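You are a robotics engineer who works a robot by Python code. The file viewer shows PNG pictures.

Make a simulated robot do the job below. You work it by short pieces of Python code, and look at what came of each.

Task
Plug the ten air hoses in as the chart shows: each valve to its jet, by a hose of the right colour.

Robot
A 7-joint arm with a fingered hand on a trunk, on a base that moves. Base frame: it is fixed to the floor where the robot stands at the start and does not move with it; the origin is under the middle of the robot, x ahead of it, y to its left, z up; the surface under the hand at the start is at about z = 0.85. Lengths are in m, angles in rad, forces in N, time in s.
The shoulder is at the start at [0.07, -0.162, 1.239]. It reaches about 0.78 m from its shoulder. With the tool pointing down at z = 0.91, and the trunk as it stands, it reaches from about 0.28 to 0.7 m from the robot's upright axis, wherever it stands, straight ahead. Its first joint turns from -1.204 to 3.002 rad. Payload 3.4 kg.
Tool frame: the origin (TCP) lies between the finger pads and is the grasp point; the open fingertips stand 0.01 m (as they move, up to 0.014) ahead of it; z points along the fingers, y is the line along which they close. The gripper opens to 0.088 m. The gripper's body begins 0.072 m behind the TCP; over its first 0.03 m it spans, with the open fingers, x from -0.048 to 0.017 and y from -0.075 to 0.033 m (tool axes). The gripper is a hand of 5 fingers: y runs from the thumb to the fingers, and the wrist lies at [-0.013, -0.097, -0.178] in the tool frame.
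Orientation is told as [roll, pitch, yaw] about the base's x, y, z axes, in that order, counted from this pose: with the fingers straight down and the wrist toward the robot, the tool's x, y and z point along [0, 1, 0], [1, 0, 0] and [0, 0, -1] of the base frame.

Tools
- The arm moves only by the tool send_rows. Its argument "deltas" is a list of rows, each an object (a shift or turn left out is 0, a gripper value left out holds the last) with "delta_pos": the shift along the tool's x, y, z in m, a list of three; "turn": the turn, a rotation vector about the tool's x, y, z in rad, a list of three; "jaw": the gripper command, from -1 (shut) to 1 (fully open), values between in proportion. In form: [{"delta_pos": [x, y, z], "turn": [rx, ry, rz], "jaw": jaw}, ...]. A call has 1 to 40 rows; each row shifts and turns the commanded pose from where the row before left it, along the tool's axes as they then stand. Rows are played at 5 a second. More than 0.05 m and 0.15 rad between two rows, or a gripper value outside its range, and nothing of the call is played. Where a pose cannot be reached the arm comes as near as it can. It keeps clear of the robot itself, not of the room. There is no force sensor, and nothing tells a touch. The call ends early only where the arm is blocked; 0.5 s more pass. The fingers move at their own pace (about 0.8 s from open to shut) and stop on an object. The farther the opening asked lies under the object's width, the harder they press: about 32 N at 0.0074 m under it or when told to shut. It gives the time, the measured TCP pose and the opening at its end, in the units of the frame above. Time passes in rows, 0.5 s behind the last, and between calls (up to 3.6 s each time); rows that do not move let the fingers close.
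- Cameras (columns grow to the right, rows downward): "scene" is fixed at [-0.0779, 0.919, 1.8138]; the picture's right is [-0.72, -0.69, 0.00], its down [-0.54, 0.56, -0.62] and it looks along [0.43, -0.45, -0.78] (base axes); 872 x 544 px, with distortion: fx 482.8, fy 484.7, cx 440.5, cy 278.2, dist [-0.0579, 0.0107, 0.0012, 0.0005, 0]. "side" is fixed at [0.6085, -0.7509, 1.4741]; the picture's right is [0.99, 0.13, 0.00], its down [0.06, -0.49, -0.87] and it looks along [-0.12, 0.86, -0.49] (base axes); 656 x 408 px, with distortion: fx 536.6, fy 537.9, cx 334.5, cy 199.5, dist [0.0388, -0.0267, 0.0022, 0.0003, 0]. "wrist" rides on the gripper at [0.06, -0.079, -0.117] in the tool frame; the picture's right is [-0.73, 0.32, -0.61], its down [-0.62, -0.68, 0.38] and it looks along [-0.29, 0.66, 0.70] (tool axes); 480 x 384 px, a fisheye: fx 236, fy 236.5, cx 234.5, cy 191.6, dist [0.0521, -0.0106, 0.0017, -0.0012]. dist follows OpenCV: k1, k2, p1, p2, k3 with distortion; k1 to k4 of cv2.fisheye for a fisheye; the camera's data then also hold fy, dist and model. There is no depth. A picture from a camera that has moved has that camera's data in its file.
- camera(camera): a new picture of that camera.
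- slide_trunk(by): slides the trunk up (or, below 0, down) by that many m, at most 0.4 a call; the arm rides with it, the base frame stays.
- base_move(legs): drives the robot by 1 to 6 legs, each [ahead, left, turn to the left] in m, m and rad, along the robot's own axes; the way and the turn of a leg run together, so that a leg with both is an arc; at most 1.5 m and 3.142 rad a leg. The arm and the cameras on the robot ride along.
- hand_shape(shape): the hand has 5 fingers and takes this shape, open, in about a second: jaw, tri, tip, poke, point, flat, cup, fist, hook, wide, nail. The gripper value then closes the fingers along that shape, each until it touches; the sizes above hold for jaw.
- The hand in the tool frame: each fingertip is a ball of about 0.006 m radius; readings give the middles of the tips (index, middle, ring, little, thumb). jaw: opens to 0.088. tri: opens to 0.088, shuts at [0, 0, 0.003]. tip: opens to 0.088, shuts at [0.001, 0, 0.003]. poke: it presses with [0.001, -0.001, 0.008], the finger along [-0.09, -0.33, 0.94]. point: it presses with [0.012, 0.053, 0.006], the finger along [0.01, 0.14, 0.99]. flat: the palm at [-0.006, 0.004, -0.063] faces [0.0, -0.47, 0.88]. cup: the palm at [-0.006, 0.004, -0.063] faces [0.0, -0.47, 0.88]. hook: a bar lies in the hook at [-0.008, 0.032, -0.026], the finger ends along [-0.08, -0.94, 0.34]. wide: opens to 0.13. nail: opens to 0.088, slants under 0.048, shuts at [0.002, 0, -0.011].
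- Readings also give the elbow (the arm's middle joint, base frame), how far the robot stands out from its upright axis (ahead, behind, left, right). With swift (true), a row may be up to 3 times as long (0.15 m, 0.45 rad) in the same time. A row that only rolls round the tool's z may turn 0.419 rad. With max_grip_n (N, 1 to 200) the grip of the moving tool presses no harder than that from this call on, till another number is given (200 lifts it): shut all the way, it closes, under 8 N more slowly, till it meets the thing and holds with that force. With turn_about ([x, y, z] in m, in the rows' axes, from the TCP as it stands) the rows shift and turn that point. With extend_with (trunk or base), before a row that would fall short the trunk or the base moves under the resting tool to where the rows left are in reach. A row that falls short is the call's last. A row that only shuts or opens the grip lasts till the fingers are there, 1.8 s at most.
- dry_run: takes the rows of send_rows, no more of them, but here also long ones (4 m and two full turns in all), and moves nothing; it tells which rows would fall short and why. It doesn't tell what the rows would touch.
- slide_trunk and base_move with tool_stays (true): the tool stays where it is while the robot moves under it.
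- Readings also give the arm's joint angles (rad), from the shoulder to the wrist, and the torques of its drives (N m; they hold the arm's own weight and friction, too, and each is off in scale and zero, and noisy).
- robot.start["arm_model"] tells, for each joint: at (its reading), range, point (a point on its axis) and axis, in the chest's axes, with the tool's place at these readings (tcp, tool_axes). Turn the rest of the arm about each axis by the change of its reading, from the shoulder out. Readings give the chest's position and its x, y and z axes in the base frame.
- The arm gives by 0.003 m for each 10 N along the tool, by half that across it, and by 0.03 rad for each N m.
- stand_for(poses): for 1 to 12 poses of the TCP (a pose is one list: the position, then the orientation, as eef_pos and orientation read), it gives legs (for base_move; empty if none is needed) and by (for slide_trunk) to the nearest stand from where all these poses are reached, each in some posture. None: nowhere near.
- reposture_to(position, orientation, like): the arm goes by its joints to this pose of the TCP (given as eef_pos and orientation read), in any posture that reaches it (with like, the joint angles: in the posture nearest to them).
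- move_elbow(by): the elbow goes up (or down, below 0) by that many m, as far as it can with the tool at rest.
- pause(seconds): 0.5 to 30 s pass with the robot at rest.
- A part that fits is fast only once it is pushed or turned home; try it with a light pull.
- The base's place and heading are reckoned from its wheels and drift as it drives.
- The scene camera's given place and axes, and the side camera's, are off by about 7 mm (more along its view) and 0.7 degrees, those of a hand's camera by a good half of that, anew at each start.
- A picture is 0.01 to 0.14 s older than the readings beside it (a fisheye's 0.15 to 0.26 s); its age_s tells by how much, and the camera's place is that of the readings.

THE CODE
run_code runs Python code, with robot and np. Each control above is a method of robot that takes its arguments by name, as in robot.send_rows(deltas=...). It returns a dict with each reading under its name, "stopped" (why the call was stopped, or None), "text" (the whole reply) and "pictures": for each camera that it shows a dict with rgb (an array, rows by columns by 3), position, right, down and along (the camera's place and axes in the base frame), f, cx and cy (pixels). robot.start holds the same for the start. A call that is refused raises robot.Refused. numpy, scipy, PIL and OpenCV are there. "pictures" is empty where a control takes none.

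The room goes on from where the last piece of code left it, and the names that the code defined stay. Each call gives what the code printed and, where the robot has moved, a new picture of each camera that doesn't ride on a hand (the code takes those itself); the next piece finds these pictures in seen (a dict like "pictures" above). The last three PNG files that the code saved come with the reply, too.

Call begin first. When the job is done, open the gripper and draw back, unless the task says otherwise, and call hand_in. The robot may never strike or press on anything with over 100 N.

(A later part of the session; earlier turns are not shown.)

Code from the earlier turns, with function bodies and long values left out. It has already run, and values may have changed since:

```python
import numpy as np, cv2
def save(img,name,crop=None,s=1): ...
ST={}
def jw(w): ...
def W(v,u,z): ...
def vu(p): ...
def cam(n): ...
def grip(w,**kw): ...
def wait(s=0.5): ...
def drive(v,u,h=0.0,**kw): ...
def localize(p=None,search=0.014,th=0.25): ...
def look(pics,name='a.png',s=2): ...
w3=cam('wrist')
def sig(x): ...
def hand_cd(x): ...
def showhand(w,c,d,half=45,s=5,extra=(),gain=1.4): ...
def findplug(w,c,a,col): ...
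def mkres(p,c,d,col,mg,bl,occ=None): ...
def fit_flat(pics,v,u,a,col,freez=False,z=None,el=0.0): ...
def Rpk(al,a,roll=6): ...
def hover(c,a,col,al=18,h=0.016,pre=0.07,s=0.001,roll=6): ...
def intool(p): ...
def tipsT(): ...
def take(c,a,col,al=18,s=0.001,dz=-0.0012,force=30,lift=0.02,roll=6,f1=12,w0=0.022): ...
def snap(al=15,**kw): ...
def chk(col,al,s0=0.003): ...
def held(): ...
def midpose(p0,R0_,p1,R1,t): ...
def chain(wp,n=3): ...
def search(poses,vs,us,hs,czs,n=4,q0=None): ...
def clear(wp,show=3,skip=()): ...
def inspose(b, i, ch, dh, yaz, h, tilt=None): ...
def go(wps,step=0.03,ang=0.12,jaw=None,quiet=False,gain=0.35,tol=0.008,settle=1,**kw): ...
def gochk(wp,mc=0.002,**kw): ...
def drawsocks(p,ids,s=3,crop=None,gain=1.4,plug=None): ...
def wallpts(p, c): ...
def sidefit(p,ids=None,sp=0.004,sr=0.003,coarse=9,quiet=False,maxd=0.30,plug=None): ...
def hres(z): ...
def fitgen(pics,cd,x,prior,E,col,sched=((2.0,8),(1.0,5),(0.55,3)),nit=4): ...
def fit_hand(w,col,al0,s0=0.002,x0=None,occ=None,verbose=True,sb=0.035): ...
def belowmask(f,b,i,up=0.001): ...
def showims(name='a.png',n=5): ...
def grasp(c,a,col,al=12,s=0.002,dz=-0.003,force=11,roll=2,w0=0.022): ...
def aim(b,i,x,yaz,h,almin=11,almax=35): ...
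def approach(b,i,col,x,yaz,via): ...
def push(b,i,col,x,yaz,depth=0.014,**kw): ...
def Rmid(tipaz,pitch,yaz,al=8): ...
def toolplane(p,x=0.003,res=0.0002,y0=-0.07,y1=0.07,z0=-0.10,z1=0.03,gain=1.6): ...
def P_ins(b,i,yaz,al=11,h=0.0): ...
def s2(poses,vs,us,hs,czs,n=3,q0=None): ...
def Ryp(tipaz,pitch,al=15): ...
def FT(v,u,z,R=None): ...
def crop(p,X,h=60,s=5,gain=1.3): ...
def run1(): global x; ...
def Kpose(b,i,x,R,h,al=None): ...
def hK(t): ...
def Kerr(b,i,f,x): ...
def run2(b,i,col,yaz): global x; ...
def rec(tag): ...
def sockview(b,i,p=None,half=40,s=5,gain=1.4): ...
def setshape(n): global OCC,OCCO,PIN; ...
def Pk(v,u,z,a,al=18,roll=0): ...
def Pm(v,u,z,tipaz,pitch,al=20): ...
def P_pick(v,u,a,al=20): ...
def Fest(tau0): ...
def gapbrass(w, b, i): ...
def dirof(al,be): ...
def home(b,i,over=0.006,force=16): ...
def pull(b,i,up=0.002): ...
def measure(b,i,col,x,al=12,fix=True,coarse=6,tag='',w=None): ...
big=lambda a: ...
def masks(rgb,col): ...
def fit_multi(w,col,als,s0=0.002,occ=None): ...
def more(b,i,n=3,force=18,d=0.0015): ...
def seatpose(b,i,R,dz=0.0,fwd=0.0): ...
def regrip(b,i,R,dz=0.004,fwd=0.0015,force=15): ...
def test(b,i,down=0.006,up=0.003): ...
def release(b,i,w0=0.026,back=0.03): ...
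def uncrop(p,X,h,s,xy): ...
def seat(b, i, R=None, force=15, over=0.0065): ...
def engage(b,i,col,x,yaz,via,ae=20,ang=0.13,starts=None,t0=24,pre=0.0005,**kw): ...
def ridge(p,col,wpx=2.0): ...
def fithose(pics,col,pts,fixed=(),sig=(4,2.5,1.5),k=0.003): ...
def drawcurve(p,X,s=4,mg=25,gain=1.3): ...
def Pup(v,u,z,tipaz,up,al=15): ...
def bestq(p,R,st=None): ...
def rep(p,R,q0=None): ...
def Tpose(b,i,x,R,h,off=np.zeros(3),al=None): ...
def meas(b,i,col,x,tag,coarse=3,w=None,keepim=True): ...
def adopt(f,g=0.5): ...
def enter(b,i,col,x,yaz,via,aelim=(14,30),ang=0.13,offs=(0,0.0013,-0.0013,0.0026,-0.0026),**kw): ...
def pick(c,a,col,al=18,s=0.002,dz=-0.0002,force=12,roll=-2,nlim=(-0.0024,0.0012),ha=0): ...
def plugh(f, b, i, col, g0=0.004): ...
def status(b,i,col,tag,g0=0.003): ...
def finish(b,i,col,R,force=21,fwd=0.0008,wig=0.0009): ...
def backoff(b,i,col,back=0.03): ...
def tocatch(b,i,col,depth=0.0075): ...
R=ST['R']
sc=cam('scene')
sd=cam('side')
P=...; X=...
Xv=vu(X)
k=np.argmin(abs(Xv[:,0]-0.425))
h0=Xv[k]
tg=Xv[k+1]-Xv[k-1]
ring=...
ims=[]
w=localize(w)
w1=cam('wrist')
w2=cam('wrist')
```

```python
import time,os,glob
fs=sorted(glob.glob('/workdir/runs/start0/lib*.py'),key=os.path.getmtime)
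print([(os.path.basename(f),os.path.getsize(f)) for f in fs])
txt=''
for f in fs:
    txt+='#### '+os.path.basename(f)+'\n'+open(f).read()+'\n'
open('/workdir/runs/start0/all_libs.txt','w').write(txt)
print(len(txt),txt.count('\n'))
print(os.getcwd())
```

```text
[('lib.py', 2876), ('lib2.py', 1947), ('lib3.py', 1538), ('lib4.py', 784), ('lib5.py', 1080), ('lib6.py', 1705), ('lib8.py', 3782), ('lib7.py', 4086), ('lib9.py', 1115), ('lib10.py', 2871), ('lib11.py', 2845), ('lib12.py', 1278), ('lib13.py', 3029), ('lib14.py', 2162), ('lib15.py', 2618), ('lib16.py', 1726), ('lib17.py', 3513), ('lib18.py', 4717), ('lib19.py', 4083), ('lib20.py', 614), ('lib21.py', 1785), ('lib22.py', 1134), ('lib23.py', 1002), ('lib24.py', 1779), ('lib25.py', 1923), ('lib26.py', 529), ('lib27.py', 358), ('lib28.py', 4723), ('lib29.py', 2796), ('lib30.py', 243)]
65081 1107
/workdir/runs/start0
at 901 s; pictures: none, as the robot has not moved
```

View /workdir/runs/start0/all_libs.txt

```text
     1	#### lib.py
     2	
     3	import numpy as np, cv2
     4	from PIL import Image
     5	from scipy.spatial.transform import Rotation as Rot
     6	def save(img,name,crop=None,s=1):
     7	    if crop is not None: 
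     8	        x0,y0,x1,y1=[int(c) for c in crop]; img=img[max(y0,0):y1,max(x0,0):x1]
     9	    if s!=1: img=cv2.resize(img,None,fx=s,fy=s,interpolation=cv2.INTER_CUBIC)
    10	    Image.fromarray(img).save(name)
    11	def Kof(p): return np.array([[p['f'],0,p['cx']],[0,p['fy'],p['cy']],[0,0,1.]])
    12	def Rof(p):
    13	    R=np.array([p['right'],p['down'],p['along']],float).T
    14	    u,s,vt=np.linalg.svd(R); return u@vt
    15	def ray(p,uv):
    16	    uv=np.array(uv,float).reshape(-1,1,2)
    17	    if p['model']=='fisheye': n=cv2.fisheye.undistortPoints(uv,Kof(p),np.array(p['dist'],float))
    18	    else: n=cv2.undistortPoints(uv,Kof(p),np.array(p['dist'],float))
    19	    n=n.reshape(-1,2); d=np.c_[n,np.ones(len(n))]@Rof(p).T
    20	    d/=np.linalg.norm(d,axis=1)[:,None]
    21	    return d[0] if len(d)==1 else d
    22	def proj(p,X):
    23	    X=np.array(X,float); one=X.ndim==1
    24	    c=(X.reshape(-1,3)-p['position'])@Rof(p)
    25	    k=p['dist']
    26	    if p['model']=='fisheye':
    27	        r=np.hypot(c[:,0],c[:,1])+1e-12; th=np.arctan2(r,c[:,2])
    28	        td=th*(1+k[0]*th**2+k[1]*th**4+k[2]*th**6+k[3]*th**8)
    29	        x=c[:,0]/r*td; y=c[:,1]/r*td
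    30	    else:
    31	        a=c[:,0]/c[:,2]; b=c[:,1]/c[:,2]; r2=a*a+b*b
    32	        f=1+k[0]*r2+k[1]*r2**2+k[4]*r2**3
    33	        x=a*f+2*k[2]*a*b+k[3]*(r2+2*a*a); y=b*f+k[2]*(r2+2*b*b)+2*k[3]*a*b
    34	    o=np.c_[p['f']*x+p['cx'],p['fy']*y+p['cy']]
    35	    return o[0] if one else o
    36	def onz(p,uv,z):
    37	    d=ray(p,uv); 
    38	    if d.ndim==1: return p['position']+d*(z-p['position'][2])/d[2]
    39	    return p['position']+d*((z-p['position'][2])/d[:,2])[:,None]
    40	def tri(obs):
    41	    A=np.zeros((3,3));b=np.zeros(3)
    42	    for p,uv in obs:
    43	        d=ray(p,uv);M=np.eye(3)-np.outer(d,d);A+=M;b+=M@p['position']
    44	    X=np.linalg.solve(A,b)
    45	    return X,[np.round(proj(p,X)-uv,1) for p,uv in obs]
    46	def ortho(p,x0,x1,y0,y1,z,res=0.001,grid=0.05):
    47	    # picture: up=+x, left=+y
    48	    xs=np.arange(x1,x0,-res); ys=np.arange(y1,y0,-res)
    49	    Y,X=np.meshgrid(ys,xs)
    50	    uv=proj(p,np.c_[X.ravel(),Y.ravel(),np.full(X.size,z)]).astype(np.float32)
    51	    im=cv2.remap(p['rgb'],uv[:,0].reshape(X.shape),uv[:,1].reshape(X.shape),cv2.INTER_CUBIC)
    52	    if grid:
    53	        for x in np.arange(np.ceil(x0/grid)*grid,x1,grid):
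    54	            r=int(round((x1-x)/res)); cv2.line(im,(0,r),(8,r),(255,255,255),1); cv2.putText(im,'%.2f'%x,(10,r+4),0,0.4,(255,255,255),1)
    55	            for y in np.arange(np.ceil(y0/grid)*grid,y1,grid):
    56	                c=int(round((y1-y)/res)); cv2.drawMarker(im,(c,r),(255,255,255),0,5,1)
    57	        for y in np.arange(np.ceil(y0/grid)*grid,y1,grid):
    58	            c=int(round((y1-y)/res)); cv2.putText(im,'%.2f'%y,(c-15,12),0,0.4,(255,255,255),1)
    59	    return im
    60	R0=np.array([[0,1,0],[1,0,0],[0,0,-1.]]).T
    61	def o2R(o): return Rot.from_euler('xyz',o).as_matrix()@R0
    62	def R2o(R): return Rot.from_matrix(R@R0.T).as_euler('xyz')
    63	
    64	#### lib2.py
    65	
    66	ST={}
    67	def upd(r):
    68	    ST['r']=r; ST['p']=np.array(r['eef_pos']); ST['R']=o2R(r['orientation']); ST['q']=np.array(r['joint angles']); return r
    69	def cam(n):
    70	    r=robot.camera(camera=n); p=r['pictures'][n]
    71	    if 'eef_pos' in r: upd(r)
    72	    p['tp']=ST['p'].copy(); p['tR']=ST['R'].copy(); p['base']=ST['r']['robot x, y, heading']; p['q']=ST['q'].copy(); p['tips']=np.array(ST['r']['fingertips'])
    73	    return p
    74	def mkrows(p0,R0_,wps,step=0.03,ang=0.12,jaw=None):
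    75	    rows=[];p=np.array(p0,float);R=R0_.copy()
    76	    for w in wps:
    77	        p1,R1=np.array(w[0],float),w[1]
    78	        st=w[2] if len(w)>2 else step
    79	        rv=Rot.from_matrix(R.T@R1).as_rotvec(); d=p1-p
    80	        n=int(max(1,np.ceil(np.linalg.norm(d)/st-1e-6),np.ceil(np.linalg.norm(rv)/ang)))
    81	        for i in range(n):
    82	            row={'delta_pos':[float(x) for x in R.T@d/n],'turn':[float(x) for x in rv/n]}
    83	            if jaw is not None: row['jaw']=float(jaw)
    84	            rows.append(row); R=R@Rot.from_rotvec(rv/n).as_matrix()
    85	        p=p1
    86	    return rows
    87	def brief(r=None):
    88	    r=r or ST['r']
    89	    return 't%.0f p%s o%s w%.4f q%s elb%s base%s cz%.3f %s'%(r['time_s'],r['eef_pos'],r['orientation'],r['grip_width'],np.round(r['joint angles'],2).tolist(),r['elbow'],r['robot x, y, heading'],r['chest position'][2],r['stopped'] or '')
    90	def go(wps,step=0.03,ang=0.12,jaw=None,quiet=False,**kw):
    91	    rows=mkrows(ST['p'],ST['R'],wps,step,ang,jaw)
    92	    for i in range(0,len(rows),40):
    93	        r=upd(robot.send_rows(deltas=rows[i:i+40],**kw))
    94	        if r['stopped']: print('STOPPED',r['text']); break
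    95	    e=ST['p']-wps[-1][0]; ea=Rot.from_matrix(wps[-1][1].T@ST['R']).magnitude()
    96	    if not quiet: print(brief(),'err',np.round(e*1000,1),round(ea,3))
    97	    return r
    98	def dry(wps):
    99	    rows=mkrows(ST['p'],ST['R'],wps,0.3,0.6)
   100	    return robot.dry_run(deltas=rows)['text']
   101	def jw(w): return float(np.clip(w/0.044-1,-1,1))
   102	def grip(w,**kw):
   103	    r=upd(robot.send_rows(deltas=[{'jaw':jw(w)}],**kw)); return r
   104	
   105	#### lib3.py
   106	
   107	AM=robot.start['arm_model']
   108	Q0=np.array(AM['at']); QR=np.array(AM['range']); JP=np.array(AM['point']); JA=np.array(AM['axis']); JA/=np.linalg.norm(JA,axis=1)[:,None]
   109	T0=np.array(AM['tcp']); TR0=np.array(AM['tool_axes']).T
   110	u_,s_,vt_=np.linalg.svd(TR0); TR0=u_@vt_
   111	def rodr(a,t):
   112	    K=np.array([[0,-a[2],a[1]],[a[2],0,-a[0]],[-a[1],a[0],0]]); return np.eye(3)+np.sin(t)*K+(1-np.cos(t))*K@K
   113	def fk(q):
   114	    R=np.eye(3);t=np.zeros(3);ps=[];ax=[]
   115	    for i in range(7):
   116	        ps.append(R@JP[i]+t); ax.append(R@JA[i])
   117	        Ri=rodr(JA[i],q[i]-Q0[i]); t=t+R@(JP[i]-Ri@JP[i]); R=R@Ri
   118	    return R@T0+t,R@TR0,np.array(ps),np.array(ax)
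   119	def chest(r=None):
   120	    r=r or ST['r']; return np.array(r['chest position']),np.array(r['chest axes']).T
   121	def Rz(a): return rodr(np.array([0,0,1.]),a)
   122	QM=QR.mean(1); QH=(QR[:,1]-QR[:,0])/2
   123	def ik(p,R,q,it=60,center=0.3):
   124	    # p,R in chest axes
   125	    q=np.array(q,float)
   126	    for k in range(it):
   127	        t,Rt,ps,ax=fk(q)
   128	        e=np.r_[p-t,0.3*cv2.Rodrigues(R@Rt.T)[0].ravel()]
   129	        J=np.r_[np.cross(ax,t-ps).T,0.3*ax.T]
   130	        Ji=J.T@np.linalg.inv(J@J.T+1e-4*np.eye(6))
   131	        dq=Ji@e
   132	        if center and k<it-6:
   133	            m=np.minimum(q-QR[:,0],QR[:,1]-q); g=-np.sign(q-QM)*np.exp(-m/0.25)
   134	            dq+=center*(np.eye(7)-Ji@J)@g
   135	        n=np.abs(dq).max()
   136	        if n>0.3: dq*=0.3/n
   137	        q=np.clip(q+dq,QR[:,0],QR[:,1])
   138	        if n<1e-4: break
   139	    t,Rt,ps,ax=fk(q)
   140	    err=np.linalg.norm(np.r_[p-t,0.3*cv2.Rodrigues(R@Rt.T)[0].ravel()])
   141	    return q,err,np.minimum(q-QR[:,0],QR[:,1]-q).min()
   142	
   143	#### lib4.py
   144	
   145	TH=0.181
   146	V=np.array([np.cos(TH),np.sin(TH),0]); U=np.array([-np.sin(TH),np.cos(TH),0]); Z=np.array([0,0,1.])
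   147	def W(v,u,z): return v*V+u*U+z*Z
   148	def vu(p): p=np.array(p); return np.stack([p@V,p@U,p@Z],-1)
   149	def drive(v,u,h=0.0,**kw):
   150	    x,y,th=ST['r']['robot x, y, heading']; tgt=W(v,u,0); dth=(TH+h)-th
   151	    d=Rz(-th)@(tgt-np.array([x,y,0]))
   152	    # arc leg: body velocity constant
   153	    if abs(dth)>1e-3:
   154	        M=np.array([[np.sin(dth),-(1-np.cos(dth))],[1-np.cos(dth),np.sin(dth)]])/dth; l=np.linalg.solve(M,d[:2])
   155	    else: l=d[:2]
   156	    r=upd(robot.base_move(legs=[[float(l[0]),float(l[1]),float(dth)]],**kw)); print(brief(),'vu',vu([*r['robot x, y, heading'][:2],0])[:2]); 
   157	    if r['stopped']: print(r['text'])
   158	    return r
   159	def Rt_(roll,pitch,yaw): return Rz(TH)@o2R([roll,pitch,yaw])
   160	
   161	#### lib5.py
   162	
   163	def patch(p,c,half=0.018,res=0.0003,hu=None,ax=None):
   164	    # top view around c: up=+v, left=+u
   165	    a,b=ax if ax is not None else (V,U)
   166	    n=int(round(half/res)); m=n if hu is None else int(round(hu/res))
   167	    g=np.arange(n,-n-1,-1)*res; gu=np.arange(m,-m-1,-1)*res
   168	    B,A=np.meshgrid(gu,g)
   169	    X=np.array(c)+A[...,None]*a+B[...,None]*b
   170	    uv=proj(p,X.reshape(-1,3)).astype(np.float32)
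   171	    return cv2.remap(p['rgb'],uv[:,0].reshape(A.shape),uv[:,1].reshape(A.shape),cv2.INTER_CUBIC)
   172	def top(p,v0,v1,u0,u1,z,res=0.001,grid=0.05):
   173	    c=W((v0+v1)/2,(u0+u1)/2,z); im=patch(p,c,(v1-v0)/2,res,(u1-u0)/2).copy()
   174	    if grid:
   175	        for x in np.arange(np.ceil(v0/grid)*grid,v1,grid):
   176	            r=int(round((v1-x)/res)); cv2.putText(im,'%.2f'%x,(2,r+4),0,0.4,(255,255,255),1)
   177	            for y in np.arange(np.ceil(u0/grid)*grid,u1,grid):
   178	                cv2.drawMarker(im,(int(round((u1-y)/res)),r),(255,255,255),0,5,1)
   179	        for y in np.arange(np.ceil(u0/grid)*grid,u1,grid):
   180	            cv2.putText(im,'%.2f'%y,(int(round((u1-y)/res))-15,12),0,0.4,(255,255,255),1)
   181	    return im
   182	
   183	#### lib6.py
   184	
   185	from scipy.optimize import least_squares
   186	from scipy import ndimage as ndi
   187	RES=0.0003
   188	def _tm(res=RES):
   189	    n=int(0.0125/res); g=np.arange(-n,n+1)*res; r=np.hypot(*np.meshgrid(g,g)); return r
   190	def find_socket(p,c,search=0.008,dbg=False):
   191	    half=0.0125+search+0.001
   192	    im=patch(p,c,half,RES).astype(np.float32); g=np.log(im.mean(2)+15)
   193	    sat=(im.max(2)-im.min(2))
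   194	    r=_tm()
   195	    t=np.where(r<0.0098,-1.0,1.0)*((r>0.0062)&(r<0.0123)); m=(r>0.0062)&(r<0.0123); t[m]-=t[m].mean(); t/=np.abs(t).sum()/2
   196	    s1=cv2.filter2D(g,-1,t.astype(np.float32))
   197	    n=g.shape[0]//2; yy,xx=np.mgrid[-n:n+1,-n:n+1]*RES
   198	    s1[np.hypot(xx,yy)>search]=-9
   199	    i=np.unravel_index(s1.argmax(),s1.shape)
   200	    ring=np.exp(-((r-0.0046)/0.0006)**2); out=np.exp(-((r-0.0064)/0.0006)**2); inn=np.exp(-((r-0.0029)/0.0006)**2)
   201	    t2=ring/ring.sum()-0.6*out/out.sum()-0.4*inn/inn.sum()
   202	    s2=cv2.filter2D(g,-1,t2.astype(np.float32))
   203	    dd=np.array(c)-p['position']; dd=dd/abs(dd[2])*0.0025; s2m=s2.copy(); s2m[np.hypot(xx-xx[i]+dd@U,yy-yy[i]+dd@V)>0.003]=-9
   204	    j=np.unravel_index(s2m.argmax(),s2.shape)
   205	    def sub(a,b,c_): 
   206	        d=a-2*b+c_; return 0 if d>=0 else float(np.clip(0.5*(a-c_)/d,-1,1))
   207	    dy=sub(s2[j[0]-1,j[1]],s2[j],s2[j[0]+1,j[1]]); dx=sub(s2[j[0],j[1]-1],s2[j],s2[j[0],j[1]+1])
   208	    X=np.array(c)-(yy[j]+dy*RES)*V-(xx[j]+dx*RES)*U
   209	    col=sat[np.hypot(xx-xx[j],yy-yy[j])<0.010].mean()
   210	    if dbg:
   211	        im=im.astype(np.uint8).copy(); cv2.drawMarker(im,(int(j[1]),int(j[0])),(255,0,0),0,7,1); return X,s1[i],s2[j],col,im
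   212	    return X,s1[i],s2[j],col
   213	def inview(p,X,mg=12):
   214	    uv=proj(p,X); return mg<uv[0]<p['rgb'].shape[1]-mg and mg<uv[1]<p['rgb'].shape[0]-mg and (np.array(X)-p['position'])@p['along']>0.02
   215	
   216	#### lib8.py
   217	
   218	from scipy.optimize import minimize
   219	def colmask(rgb,col):
   220	    f=rgb.astype(np.float32); r,g,b=f[...,0],f[...,1],f[...,2]; s=r+g+b+30
   221	    if col=='b': m=((b-np.maximum(r,g*0.9))/s-0.05)/0.13*np.clip((b-45)/30,0,1)
   222	    elif col=='r': m=((r-2.0*g+0.0*b)/s+0.02)/0.17*np.clip((r-50)/30,0,1)
   223	    else: m=((np.minimum(r,g*1.25)-b)/s-0.10)/0.22*np.clip((g-60)/40,0,1)
   224	    return np.clip(m,0,1)
   225	def perp(d):
   226	    a=np.cross(d,[0,0,1.]) if abs(d[2])<0.9 else np.cross(d,[1.,0,0]); a/=np.linalg.norm(a); return a,np.cross(d,a)
   227	ANG=np.linspace(0,2*np.pi,25)[:-1]
   228	PARTS=[(-0.013,0.013,0.0075),(0.013,0.0235,0.004),(-0.021,-0.013,0.005)]
   229	def circ(c,d,s,r):
   230	    a,b=perp(d); return c+s*d+r*(np.cos(ANG)[:,None]*a+np.sin(ANG)[:,None]*b)
   231	def hull(p,c,d,part):
   232	    s0,s1,r=part; pts=np.r_[circ(c,d,s0,r),circ(c,d,s1,r)]
   233	    if part is PARTS[1]: pts=np.r_[pts,circ(c,d,0.025,0.002)]
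   234	    return cv2.convexHull(proj(p,pts).astype(np.float32)).reshape(-1,2)
   235	def drawplug(p,c,d,half=30,s=8,col=(0,255,0),extra=(),gain=1.0,center=None):
   236	    u0=np.round(proj(p,c if center is None else center)).astype(int); im=np.pad(p['rgb'],((200,200),(200,200),(0,0)))
   237	    u0=np.clip(u0,[-150,-150],[p['rgb'].shape[1]+150,p['rgb'].shape[0]+150])
   238	    im=im[u0[1]-half+200:u0[1]+half+200,u0[0]-half+200:u0[0]+half+200]
   239	    im=cv2.resize(im,None,fx=s,fy=s,interpolation=cv2.INTER_CUBIC)
   240	    if gain!=1: im=(255*(im/255.)**(1/gain)).astype(np.uint8)
   241	    def T(uv): return np.round(((uv-u0+half+0.5)*s-0.5)*16).astype(np.int32)
   242	    if d is not None:
   243	        for part in PARTS: cv2.polylines(im,[T(hull(p,c,d,part))],True,col,1,cv2.LINE_AA,4)
   244	    for pts,cl in extra: cv2.polylines(im,[T(proj(p,pts))],True,cl,1,cv2.LINE_AA,4)
   245	    return im
   246	def sdist(poly,pts):
   247	    # signed distance to a convex polygon (approx.), >0 inside
   248	    e=np.roll(poly,-1,0)-poly; L=np.linalg.norm(e,axis=1); k=L>1e-6; e=e[k]/L[k,None]; P=poly[k]
   249	    n=np.c_[-e[:,1],e[:,0]]
   250	    if ((poly.mean(0)-P)*n).sum(1).mean()<0: n=-n
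   251	    return (pts@n.T-(P*n).sum(1)).min(1)
   252	def plug_res(p,c,d,col,cache,blur=0.55):
   253	    if 'pts' not in cache:
   254	        h=hull(p,c,d,PARTS[0]); x0,y0=np.floor(h.min(0)-7).astype(int); x1,y1=np.ceil(h.max(0)+7).astype(int)
   255	        H,Wd=p['rgb'].shape[:2]; x0,y0=max(x0,0),max(y0,0); x1,y1=min(x1,Wd),min(y1,H)
   256	        yy,xx=np.mgrid[y0:y1,x0:x1]; pts=np.c_[xx.ravel(),yy.ravel()].astype(float)
   257	        m=colmask(p['rgb'][y0:y1,x0:x1],col).ravel()
   258	        w=(sdist(h,pts)>-4).astype(float)
   259	        for part in PARTS[1:]:
   260	            w[sdist(hull(p,c,d,part),pts)>-1.0]*=0.15 if col=='y' else 0.4
[1108 lines total]
```

View /workdir/runs/start0/all_libs.txt

```text
   260	            w[sdist(hull(p,c,d,part),pts)>-1.0]*=0.15 if col=='y' else 0.4
   261	        if 'occ' in p: w*=1-p['occ'][y0:y1,x0:x1].ravel()
   262	        k=w>0; cache.update(pts=pts[k],m=m[k],w=w[k])
   263	    sd=sdist(hull(p,c,d,PARTS[0]),cache['pts'])
   264	    cv_=p['position']-c
   265	    near=PARTS[1] if cv_@d>0.013 else PARTS[2] if cv_@d<-0.013 else None
   266	    mod=1/(1+np.exp(-np.clip(sd/blur*1.7,-30,30)))
   267	    if near is not None: mod=mod/(1+np.exp(np.clip(sdist(hull(p,c,d,near),cache['pts'])/blur*1.7,-30,30)))
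   268	    return (mod-cache['m'])*cache['w']
   269	def fit_flat(pics,v,u,a,col,freez=False,z=None):
   270	    x=np.array([v,u,ZP if z is None else z,np.radians(a),0.0]); z0=x[2]
   271	    def cd(x): return W(*x[:3]),az(np.degrees(x[3]))*np.cos(x[4])+Z*np.sin(x[4])
   272	    for it,bl in enumerate((2.0,1.0,0.55,0.55)):
   273	        cs=[{} for p in pics]; [plug_res(p,*cd(x),col,c) for p,c in zip(pics,cs)]
   274	        f=lambda x: np.r_[np.concatenate([plug_res(p,*cd(x),col,c,bl) for p,c in zip(pics,cs)]),(x[2]-z0)/(0.02 if freez else 0.0001),x[4]/(0.5 if freez else 0.002)]
   275	        s=least_squares(f,x,x_scale=[0.001,0.001,0.001,0.05,0.05],diff_step=None,jac=lambda x:np.array([(f(x+e)-f(x-e))/(2*e.sum()) for e in np.diag([5e-5,5e-5,5e-5,3e-3,3e-3])]).T,max_nfev=12); x=s.x
   276	    return cd(x)[0],cd(x)[1],np.degrees(x[3]),float(np.sqrt(np.mean(s.fun**2)))
   277	
   278	#### lib7.py
   279	
   280	ZT=0.8503; ZP=ZT+0.0075
   281	if 'OD' not in globals(): OD={'R':np.eye(3),'t':np.zeros(3)}
   282	def rv2R(v): return cv2.Rodrigues(np.array(v,float))[0]
   283	def R2rv(R): return Rot.from_matrix(R).as_rotvec()
   284	def upd(r,pred=None,gain=0.35):
   285	    ST['r']=r; ST['q']=np.array(r['joint angles'])
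   286	    mp=OD['R']@np.array(r['eef_pos'])+OD['t']; mR=OD['R']@o2R(r['orientation']); ST['mp'],ST['mR']=mp,mR
   287	    if pred is not None and not r['stopped']:
   288	        e=mp-pred[0]; er=R2rv(mR@pred[1].T)
   289	        if gain==0 or (np.linalg.norm(e)<0.0045 and np.linalg.norm(er)<0.02):
   290	            ST['p']=pred[0]+gain*e; ST['R']=rv2R(gain*er)@pred[1]; return r
   291	    ST['p'],ST['R']=mp,mR; return r
   292	def keep(r): return upd(r,(ST['p'],ST['R']),0)
   293	def chest(r=None):
   294	    r=r or ST['r']; return OD['R']@np.array(r['chest position'])+OD['t'],OD['R']@np.array(r['chest axes']).T
   295	def basepose():
   296	    x,y,th=ST['r']['robot x, y, heading']; p=OD['R']@np.array([x,y,0])+OD['t']; return np.array([p@V,p@U,th+R2rv(OD['R'])[2]-TH])
   297	def setpose(p,pos,R):
   298	    q=dict(p); q['position']=pos; q['right'],q['down'],q['along']=R.T; return q
   299	def fixcam(p,n):
   300	    q=setpose(p,*FC[n]); q['name']=n; return q
   301	def cam(n):
   302	    p=robot.camera(camera=n)['pictures'][n]
   303	    if n=='wrist':
   304	        R=OD['R']@Rof(p); pos=OD['R']@p['position']+OD['t']
   305	        tR1=R@Rc.T; tR=Rot.from_matrix([tR1,ST['mR']]).mean().as_matrix(); tp=(pos-tR@Tc+ST['mp'])/2
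   306	        if np.linalg.norm(tp-ST['p'])<0.002 and np.linalg.norm(R2rv(tR@ST['R'].T))<0.01:
   307	            tp=0.6*tp+0.4*ST['p']
   308	        p=setpose(p,tp+tR@TC,tR@RC); p['tp']=tp; p['tR']=tR; p['name']=n
   309	    else:
   310	        p=fixcam(p,n); p['tp']=ST['mp'].copy(); p['tR']=ST['mR'].copy()
   311	    p['q']=ST['q'].copy(); p['tips']=np.array(ST['r']['fingertips']); p['w']=ST['r']['grip_width']
   312	    return p
   313	def brief():
   314	    r=ST['r']
   315	    return 't%.0f vuz%s w%.4f q%s elb%s base%s cz%.3f %s'%(r['time_s'],vu(ST['mp']).round(4).tolist(),r['grip_width'],np.round(r['joint angles'],2).tolist(),vu(OD['R']@np.array(r['elbow'])+OD['t']).round(2).tolist(),basepose().round(3).tolist(),r['chest position'][2],r['stopped'] or '')
   316	class Stop(Exception): pass
   317	def go(wps,step=0.03,ang=0.12,jaw=None,quiet=False,gain=0.35,tol=0.008,**kw):
   318	    rows=mkrows(ST['p'],ST['R'],wps,step,ang,jaw)
   319	    for i in range(0,len(rows),40):
   320	        r=robot.send_rows(deltas=rows[i:i+40],**kw)
   321	        if r['stopped'] or 'short' in r['text']: break
   322	    upd(r,(np.array(wps[-1][0],float),wps[-1][1]),gain)
   323	    e=ST['mp']-wps[-1][0]; ea=Rot.from_matrix(wps[-1][1].T@ST['mR']).magnitude()
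   324	    bad=r['stopped'] or 'short' in r['text'] or (gain>0 and (np.linalg.norm(e)>tol or ea>0.05))
   325	    if not quiet or bad: print(brief(),'err',np.round(vu(e)*1000,1),round(ea,3))
   326	    if bad: 
   327	        print(r['text']); raise Stop()
   328	    return r
   329	def grip(w,**kw): return keep(robot.send_rows(deltas=[{'jaw':jw(w)}],**kw))
   330	def wait(s=0.5): return keep(robot.pause(seconds=s))
   331	def drive(v,u,h=0.0,**kw):
   332	    b=basepose(); dth=h-b[2]
   333	    d=Rz(-b[2])@np.array([v-b[0],u-b[1],0])
   334	    if abs(dth)>1e-3:
   335	        M=np.array([[np.sin(dth),-(1-np.cos(dth))],[1-np.cos(dth),np.sin(dth)]])/dth; l=np.linalg.solve(M,d[:2])
   336	    else: l=d[:2]
   337	    r=upd(robot.base_move(legs=[[float(l[0]),float(l[1]),float(dth)]],**kw)); print('drive',brief())
   338	    if r['stopped']: print(r['text']); raise Stop()
   339	    return r
   340	def trunk(z,**kw):
   341	    r=upd(robot.slide_trunk(by=float(z-ST['r']['chest position'][2]),**kw)); print('trunk',brief())
   342	    if r['stopped']: print(r['text']); raise Stop()
   343	def az(a): a=np.radians(a); return np.cos(a)*V+np.sin(a)*U
   344	def tipdir(case,al):
   345	    al=np.radians(al); return np.array([np.cos(al)*(1 if case==1 else -1),0,np.sin(al)])
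   346	def Rfrom(t_tool,t_world,y_world):
   347	    t=t_tool/np.linalg.norm(t_tool); y=np.array([0,1.,0]); y=y-t*(y@t); y/=np.linalg.norm(y)
   348	    T=t_world/np.linalg.norm(t_world); Y=y_world-T*(y_world@T); Y/=np.linalg.norm(Y)
   349	    return np.c_[T,Y,np.cross(T,Y)]@np.c_[t,y,np.cross(t,y)].T
   350	def Rpick(case,al,tipaz): return Rfrom(tipdir(case,al),az(tipaz),az(tipaz+(-90 if case==1 else 90)))
   351	def Rins(t_tool,yaz): return Rfrom(t_tool,-Z,az(yaz))
   352	
   353	#### lib9.py
   354	
   355	SEEDS=[np.array(s) for s in ([-0.5,2.2,0.4,2.0,1.0,-0.7,1.2],[-0.3,1.5,0.2,1.9,-0.5,0.5,2.2],[0.3,1.0,0.0,1.6,0,-0.5,1.5])]
   356	def toch(p,R,st):
   357	    v,u,h,cz=st; C=Rz(TH+h); return C.T@(p-W(v,u,cz)),C.T@R
   358	def ikst(p,R,st,q0=None,it=30):
   359	    best=None
   360	    for s in ([q0] if q0 is not None else SEEDS):
   361	        q,e,m=ik(*toch(p,R,st),s,it=it)
   362	        sc=m-30*e
   363	        if best is None or sc>best[0]: best=(sc,q)
   364	    return best
   365	def armpts(q,st):
   366	    ps=fk(q)[2]; return vu(W(st[0],st[1],st[3])+ps@Rz(TH+st[2]).T)
   367	def curstand(): return (*basepose(),ST['r']['chest position'][2])
   368	def search(poses,vs,us,hs,czs,n=6,q0=None):
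   369	    out=[]
   370	    for v in vs:
   371	      for u in us:
   372	        for h in hs:
   373	          for cz in czs:
   374	            st=(v,u,h,cz); q=q0; sc=9; qs=[]
   375	            for p,R in poses:
   376	                s,q=ikst(p,R,st,q); sc=min(sc,s); qs.append(q)
   377	                if sc<-0.3: break
   378	            out.append((sc,st,qs))
   379	    out.sort(key=lambda t:-t[0])
   380	    for sc,st,qs in out[:n]: print(round(sc,2),np.round(st,2),[np.round(q,1).tolist() for q in qs],[armpts(q,st)[3].round(2).tolist() for q in qs])
   381	    return out
   382	
   383	#### lib10.py
   384	
   385	USED=set()
   386	PIN=np.array([0.0,-0.0006,0.003])
   387	def sockobs(p,search=0.008,th=0.25,maxd=0.45):
   388	    O=[]
   389	    for b in (0,1):
   390	        for i in range(10):
   391	            c=sock(b,i)
   392	            if (b,i) in USED or not inview(p,c) or np.linalg.norm(c-p['position'])>maxd: continue
   393	            X,a,b2,col=find_socket(p,c,search)
   394	            if a>0.4 and b2>th and col<22: O.append((b,i,proj(p,X),X-c))
   395	    return O
   396	def refine(p,search=0.006,sp=0.001,sr=0.002,quiet=False,th=0.25):
   397	    # refine one picture's pose on the sockets
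   398	    O=sockobs(p,search,th)
   399	    if len(O)<2: 
   400	        print('refine: few sockets',len(O)); return p
   401	    X=np.array([sock(o[0],o[1]) for o in O]); uv=np.array([o[2] for o in O]); z6=np.zeros(6)
   402	    f=lambda x: np.r_[((proj(adj(p,z6,x),X)-uv)/0.2).ravel(),x[:3]/sp,x[3:]/sr]
   403	    s=least_squares(f,z6,loss='cauchy',f_scale=2,x_scale=0.001); q=adj(p,z6,s.x); q['tp']=p['tp']+s.x[:3]; q['tR']=rv2R(s.x[3:])@p['tR']
   404	    r=np.abs(proj(q,X)-uv).max(1)
   405	    if not quiet: print('refine n',len(O),'good',(r<0.5).sum(),'shift',(vu(s.x[:3])*1000).round(1),'rot',(vu(s.x[3:])*1000).round(1),'res',np.median(r).round(2))
   406	    return q
   407	def applyOD(dR,dt):
   408	    OD['R']=dR@OD['R']; OD['t']=dR@OD['t']+dt
   409	    for a,b in (('p','R'),('mp','mR')): ST[a]=dR@ST[a]+dt; ST[b]=dR@ST[b]
   410	def localize(p=None,search=0.014,th=0.25):
   411	    p=p or cam('wrist')
   412	    for it in range(2):
   413	        O=sockobs(p,search if it==0 else 0.005,th)
   414	        if len(O)<2: print('localize: too few sockets',len(O)); return p
   415	        X=np.array([sock(o[0],o[1]) for o in O]); uv=np.array([o[2] for o in O]); z6=np.zeros(6)
   416	        full=lambda x: np.array([x[0],x[1],x[2],x[4],x[5],x[3]])
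   417	        f=lambda x: np.r_[((proj(adj(p,z6,full(x)),X)-uv)/0.2).ravel(),x[:2]/0.02,x[2]/0.001,x[3]/0.02,x[4:]/0.002]
   418	        d0=-np.median([o[3] for o in O],0)
   419	        s=least_squares(f,np.r_[d0[:2],0,0,0,0],loss='cauchy',f_scale=2,x_scale=0.001); x=s.x
   420	        r=np.abs(proj(adj(p,z6,full(x)),X)-uv).max(1)
   421	        dR=Rz(x[3]); dt=p['tp']+np.r_[x[:2],0]-dR@p['tp']
   422	        if it==0 or np.linalg.norm(x[:2])>0.0007: print('localize n',len(O),'good',(r<0.5).sum(),'shift',(vu(x[:3])*1000).round(1),'yaw',round(x[3],4),'tilt',x[4:].round(4),'res',np.median(r).round(2))
   423	        applyOD(dR,dt); q=setpose(p,dR@p['position']+dt,dR@Rof(p)); q['tp']=dR@p['tp']+dt; q['tR']=dR@p['tR']; p=q
   424	    return p
   425	def toodom(p,R): return [float(x) for x in OD['R'].T@(p-OD['t'])],[float(x) for x in R2o(OD['R'].T@R)]
   426	def repost(p,R,q0):
   427	    sc,q=ikst(p,R,curstand(),np.array(q0,float),it=60); a,b=toodom(p,R); print('like',q.round(2),round(sc,2))
   428	    r=upd(robot.reposture_to(position=a,orientation=b,like=[float(x) for x in q])); print('repost',brief())
   429	    if r['stopped']: print(r['text']); raise Stop()
   430	def tcp_for(c,R): return np.array(c)-R@PIN
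   431	def look(pics,name='a.png',s=2): save(np.hstack([p['rgb'] for p in pics]),name,None,s)
   432	
   433	#### lib11.py
   434	
   435	TCAM=setpose(S0w,TC,RC)
   436	def polymask(poly):
   437	    m=np.zeros((384,480),np.uint8); cv2.fillPoly(m,[np.array(poly,np.int32)],1); return m.astype(np.float32)
   438	OCC=polymask([(202,250),(202,243),(206,237),(211,235),(219,234),(224,236),(236,236),(238,229),(243,218),(253,206),(265,196),(290,186),(330,190),(330,290),(250,273),(236,267),(228,266),(206,256)])
   439	def brass(rgb):
   440	    f=rgb.astype(np.float32); r,g,b=f[...,0],f[...,1],f[...,2]; s=r+g+b+30
   441	    return np.clip(((np.minimum(r,g*1.35)-b)/s-0.09)/0.20,0,1)
   442	def sig(x): return 1/(1+np.exp(-np.clip(x,-30,30)))
   443	def hand_cd(x):
   444	    s,n,y,al,be=x
   445	    d=np.array([np.cos(al)*np.cos(be),np.sin(be),np.sin(al)*np.cos(be)]); nn=np.array([-np.sin(al),0,np.cos(al)])
   446	    return PIN+s*d+n*nn+np.array([0,y,0]),d
   447	def fit_hand(w,col,al0,s0=0.003,sb=0.03,sn=0.0015,sy=0.0004,occ=None,verbose=True,be0=0):
   448	    # al0: angle of the tip from +x toward +z, degrees (case 2: 180-alpha)
   449	    occ=OCC if occ is None else occ
   450	    p=dict(TCAM); rgb=w['rgb']; mb=colmask(rgb,col) if col!='y' else brass(rgb); mt=brass(rgb)
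   451	    best=None
   452	    for a0 in (al0,al0-15,al0+15):
   453	        x=np.array([s0,0,0,np.radians(a0),be0])
   454	        for bl,mg in ((2.0,8),(1.0,4),(0.55,3)):
   455	            c,d=hand_cd(x); yy,xx=np.mgrid[180:300,160:290]; pts=np.c_[xx.ravel(),yy.ravel()].astype(float)
   456	            sd=np.max([sdist(hull(p,c,d,q),pts) for q in PARTS],0); k=(sd>-mg)&(occ[yy,xx].ravel()<0.5)
   457	            hs=sdist(hull(p,c,d,(-0.04,-0.021,0.004)),pts); k&=hs<-1
   458	            pts=pts[k]; MB=mb[yy,xx].ravel()[k]; MT=mt[yy,xx].ravel()[k]
   459	            def f(x):
   460	                c,d=hand_cd(x); B,T,F=[sig(sdist(hull(p,c,d,q),pts)/bl*1.7) for q in PARTS]
   461	                if col=='y': r=np.maximum(B,np.maximum(T,F))-MB
   462	                else:
   463	                    cv_=(TC-c)@d
   464	                    if cv_<-0.013: Bm=B*(1-F); Tm=np.maximum(F,T*(1-B))
   465	                    elif cv_>0.013: Bm=B*(1-T); Tm=np.maximum(T,F*(1-B))
   466	                    else: Bm=B; Tm=np.maximum(T,F)*(1-B)
   467	                    r=np.r_[Bm-MB,0.7*(Tm-MT*(1-MB))]
   468	                return np.r_[r*1.0,(x[0]-s0)/0.01,x[1]/sn,x[2]/sy,(x[4]-be0)/sb]
   469	            E=np.diag([5e-5,5e-5,5e-5,3e-3,3e-3])
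   470	            s=least_squares(f,x,x_scale=[0.001,0.001,0.001,0.05,0.05],jac=lambda x:np.array([(f(x+e)-f(x-e))/(2*e.sum()) for e in E]).T,max_nfev=10,loss='soft_l1',f_scale=0.5); x=s.x
   471	        e=np.sqrt(np.mean(s.fun**2))
   472	        if best is None or e<best[0]-0.005: best=(e,x)
   473	        if e<0.13: break
   474	    e,x=best; c,d=hand_cd(x)
   475	    if verbose: print('hand s,n,y',(x[:3]*1000).round(1),'al,be',np.degrees(x[3:]).round(1),'res',round(e,3))
   476	    return c,d,x
   477	def showhand(w,c,d,half=45,s=5,extra=(),gain=1.4):
   478	    p=dict(TCAM); p['rgb']=w['rgb']
   479	    ex=[((np.array(pts)-w['tp'])@w['tR'],cl) for pts,cl in extra]
   480	    return drawplug(p,c,d,half,s,gain=gain,center=PIN+0.012*d,extra=ex)
   481	
   482	#### lib12.py
   483	
   484	PIN=np.array([0.0,-0.0003,0.0036])
   485	OCCO=polymask([(200,260),(201,250),(208,243),(222,244),(236,247),(237,236),(243,226),(230,226),(228,216),(216,216),(214,205),(224,184),(250,163),(285,142),(480,142),(480,384),(330,384),(330,270),(252,284),(232,279),(206,271)])
   486	def findplug(w,c,a,col):
   487	    w=dict(w); w['occ']=OCCO
   488	    return fit_flat([w],*vu(c)[:2],a,col)
   489	def hover(c,a,col,al=20,h=0.016,pre=0.07,s=0.001):
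   490	    Rp=Rpick(1,al,a); g=c-s*az(a)
   491	    go([(tcp_for(g+pre*Z,Rp),Rp),(tcp_for(g+h*Z,Rp),Rp,0.015)],step=0.03); w=cam('wrist')
   492	    c2,d2,a2,e=findplug(w,c,a,col); print('plug',vu(c2),round(a2,1),'res',round(e,3),'moved',(vu(c2-c)*1000).round(1))
   493	    return c2,a2,e,w
   494	def take(c,a,col,al=20,s=0.001,dz=0.0012,force=200,lift=0.02):
   495	    Rp=Rpick(1,al,a); g=c-s*az(a)
   496	    go([(tcp_for(g+0.008*Z,Rp),Rp),(tcp_for(g+dz*Z,Rp),Rp)],step=0.006); w1=cam('wrist')
   497	    r=keep(robot.send_rows(deltas=[{'jaw':jw(0.02)},{'jaw':jw(0.012)},{'jaw':-1},{'jaw':-1}],max_grip_n=force)); w2=cam('wrist')
   498	    go([(ST['p']+lift*Z,Rp)],step=0.008); w3=cam('wrist'); print(np.array(ST['r']['fingertips'])[[0,1,4]].tolist())
   499	    ch,dh,x=fit_hand(w3,col,al,s0=s)
   500	    im=np.hstack([drawplug(w1,c,az(a),40,4,gain=1.4),drawplug(w2,c,az(a),40,4,gain=1.4),showhand(w3,ch,dh,40,4)])
[1108 lines total]
```

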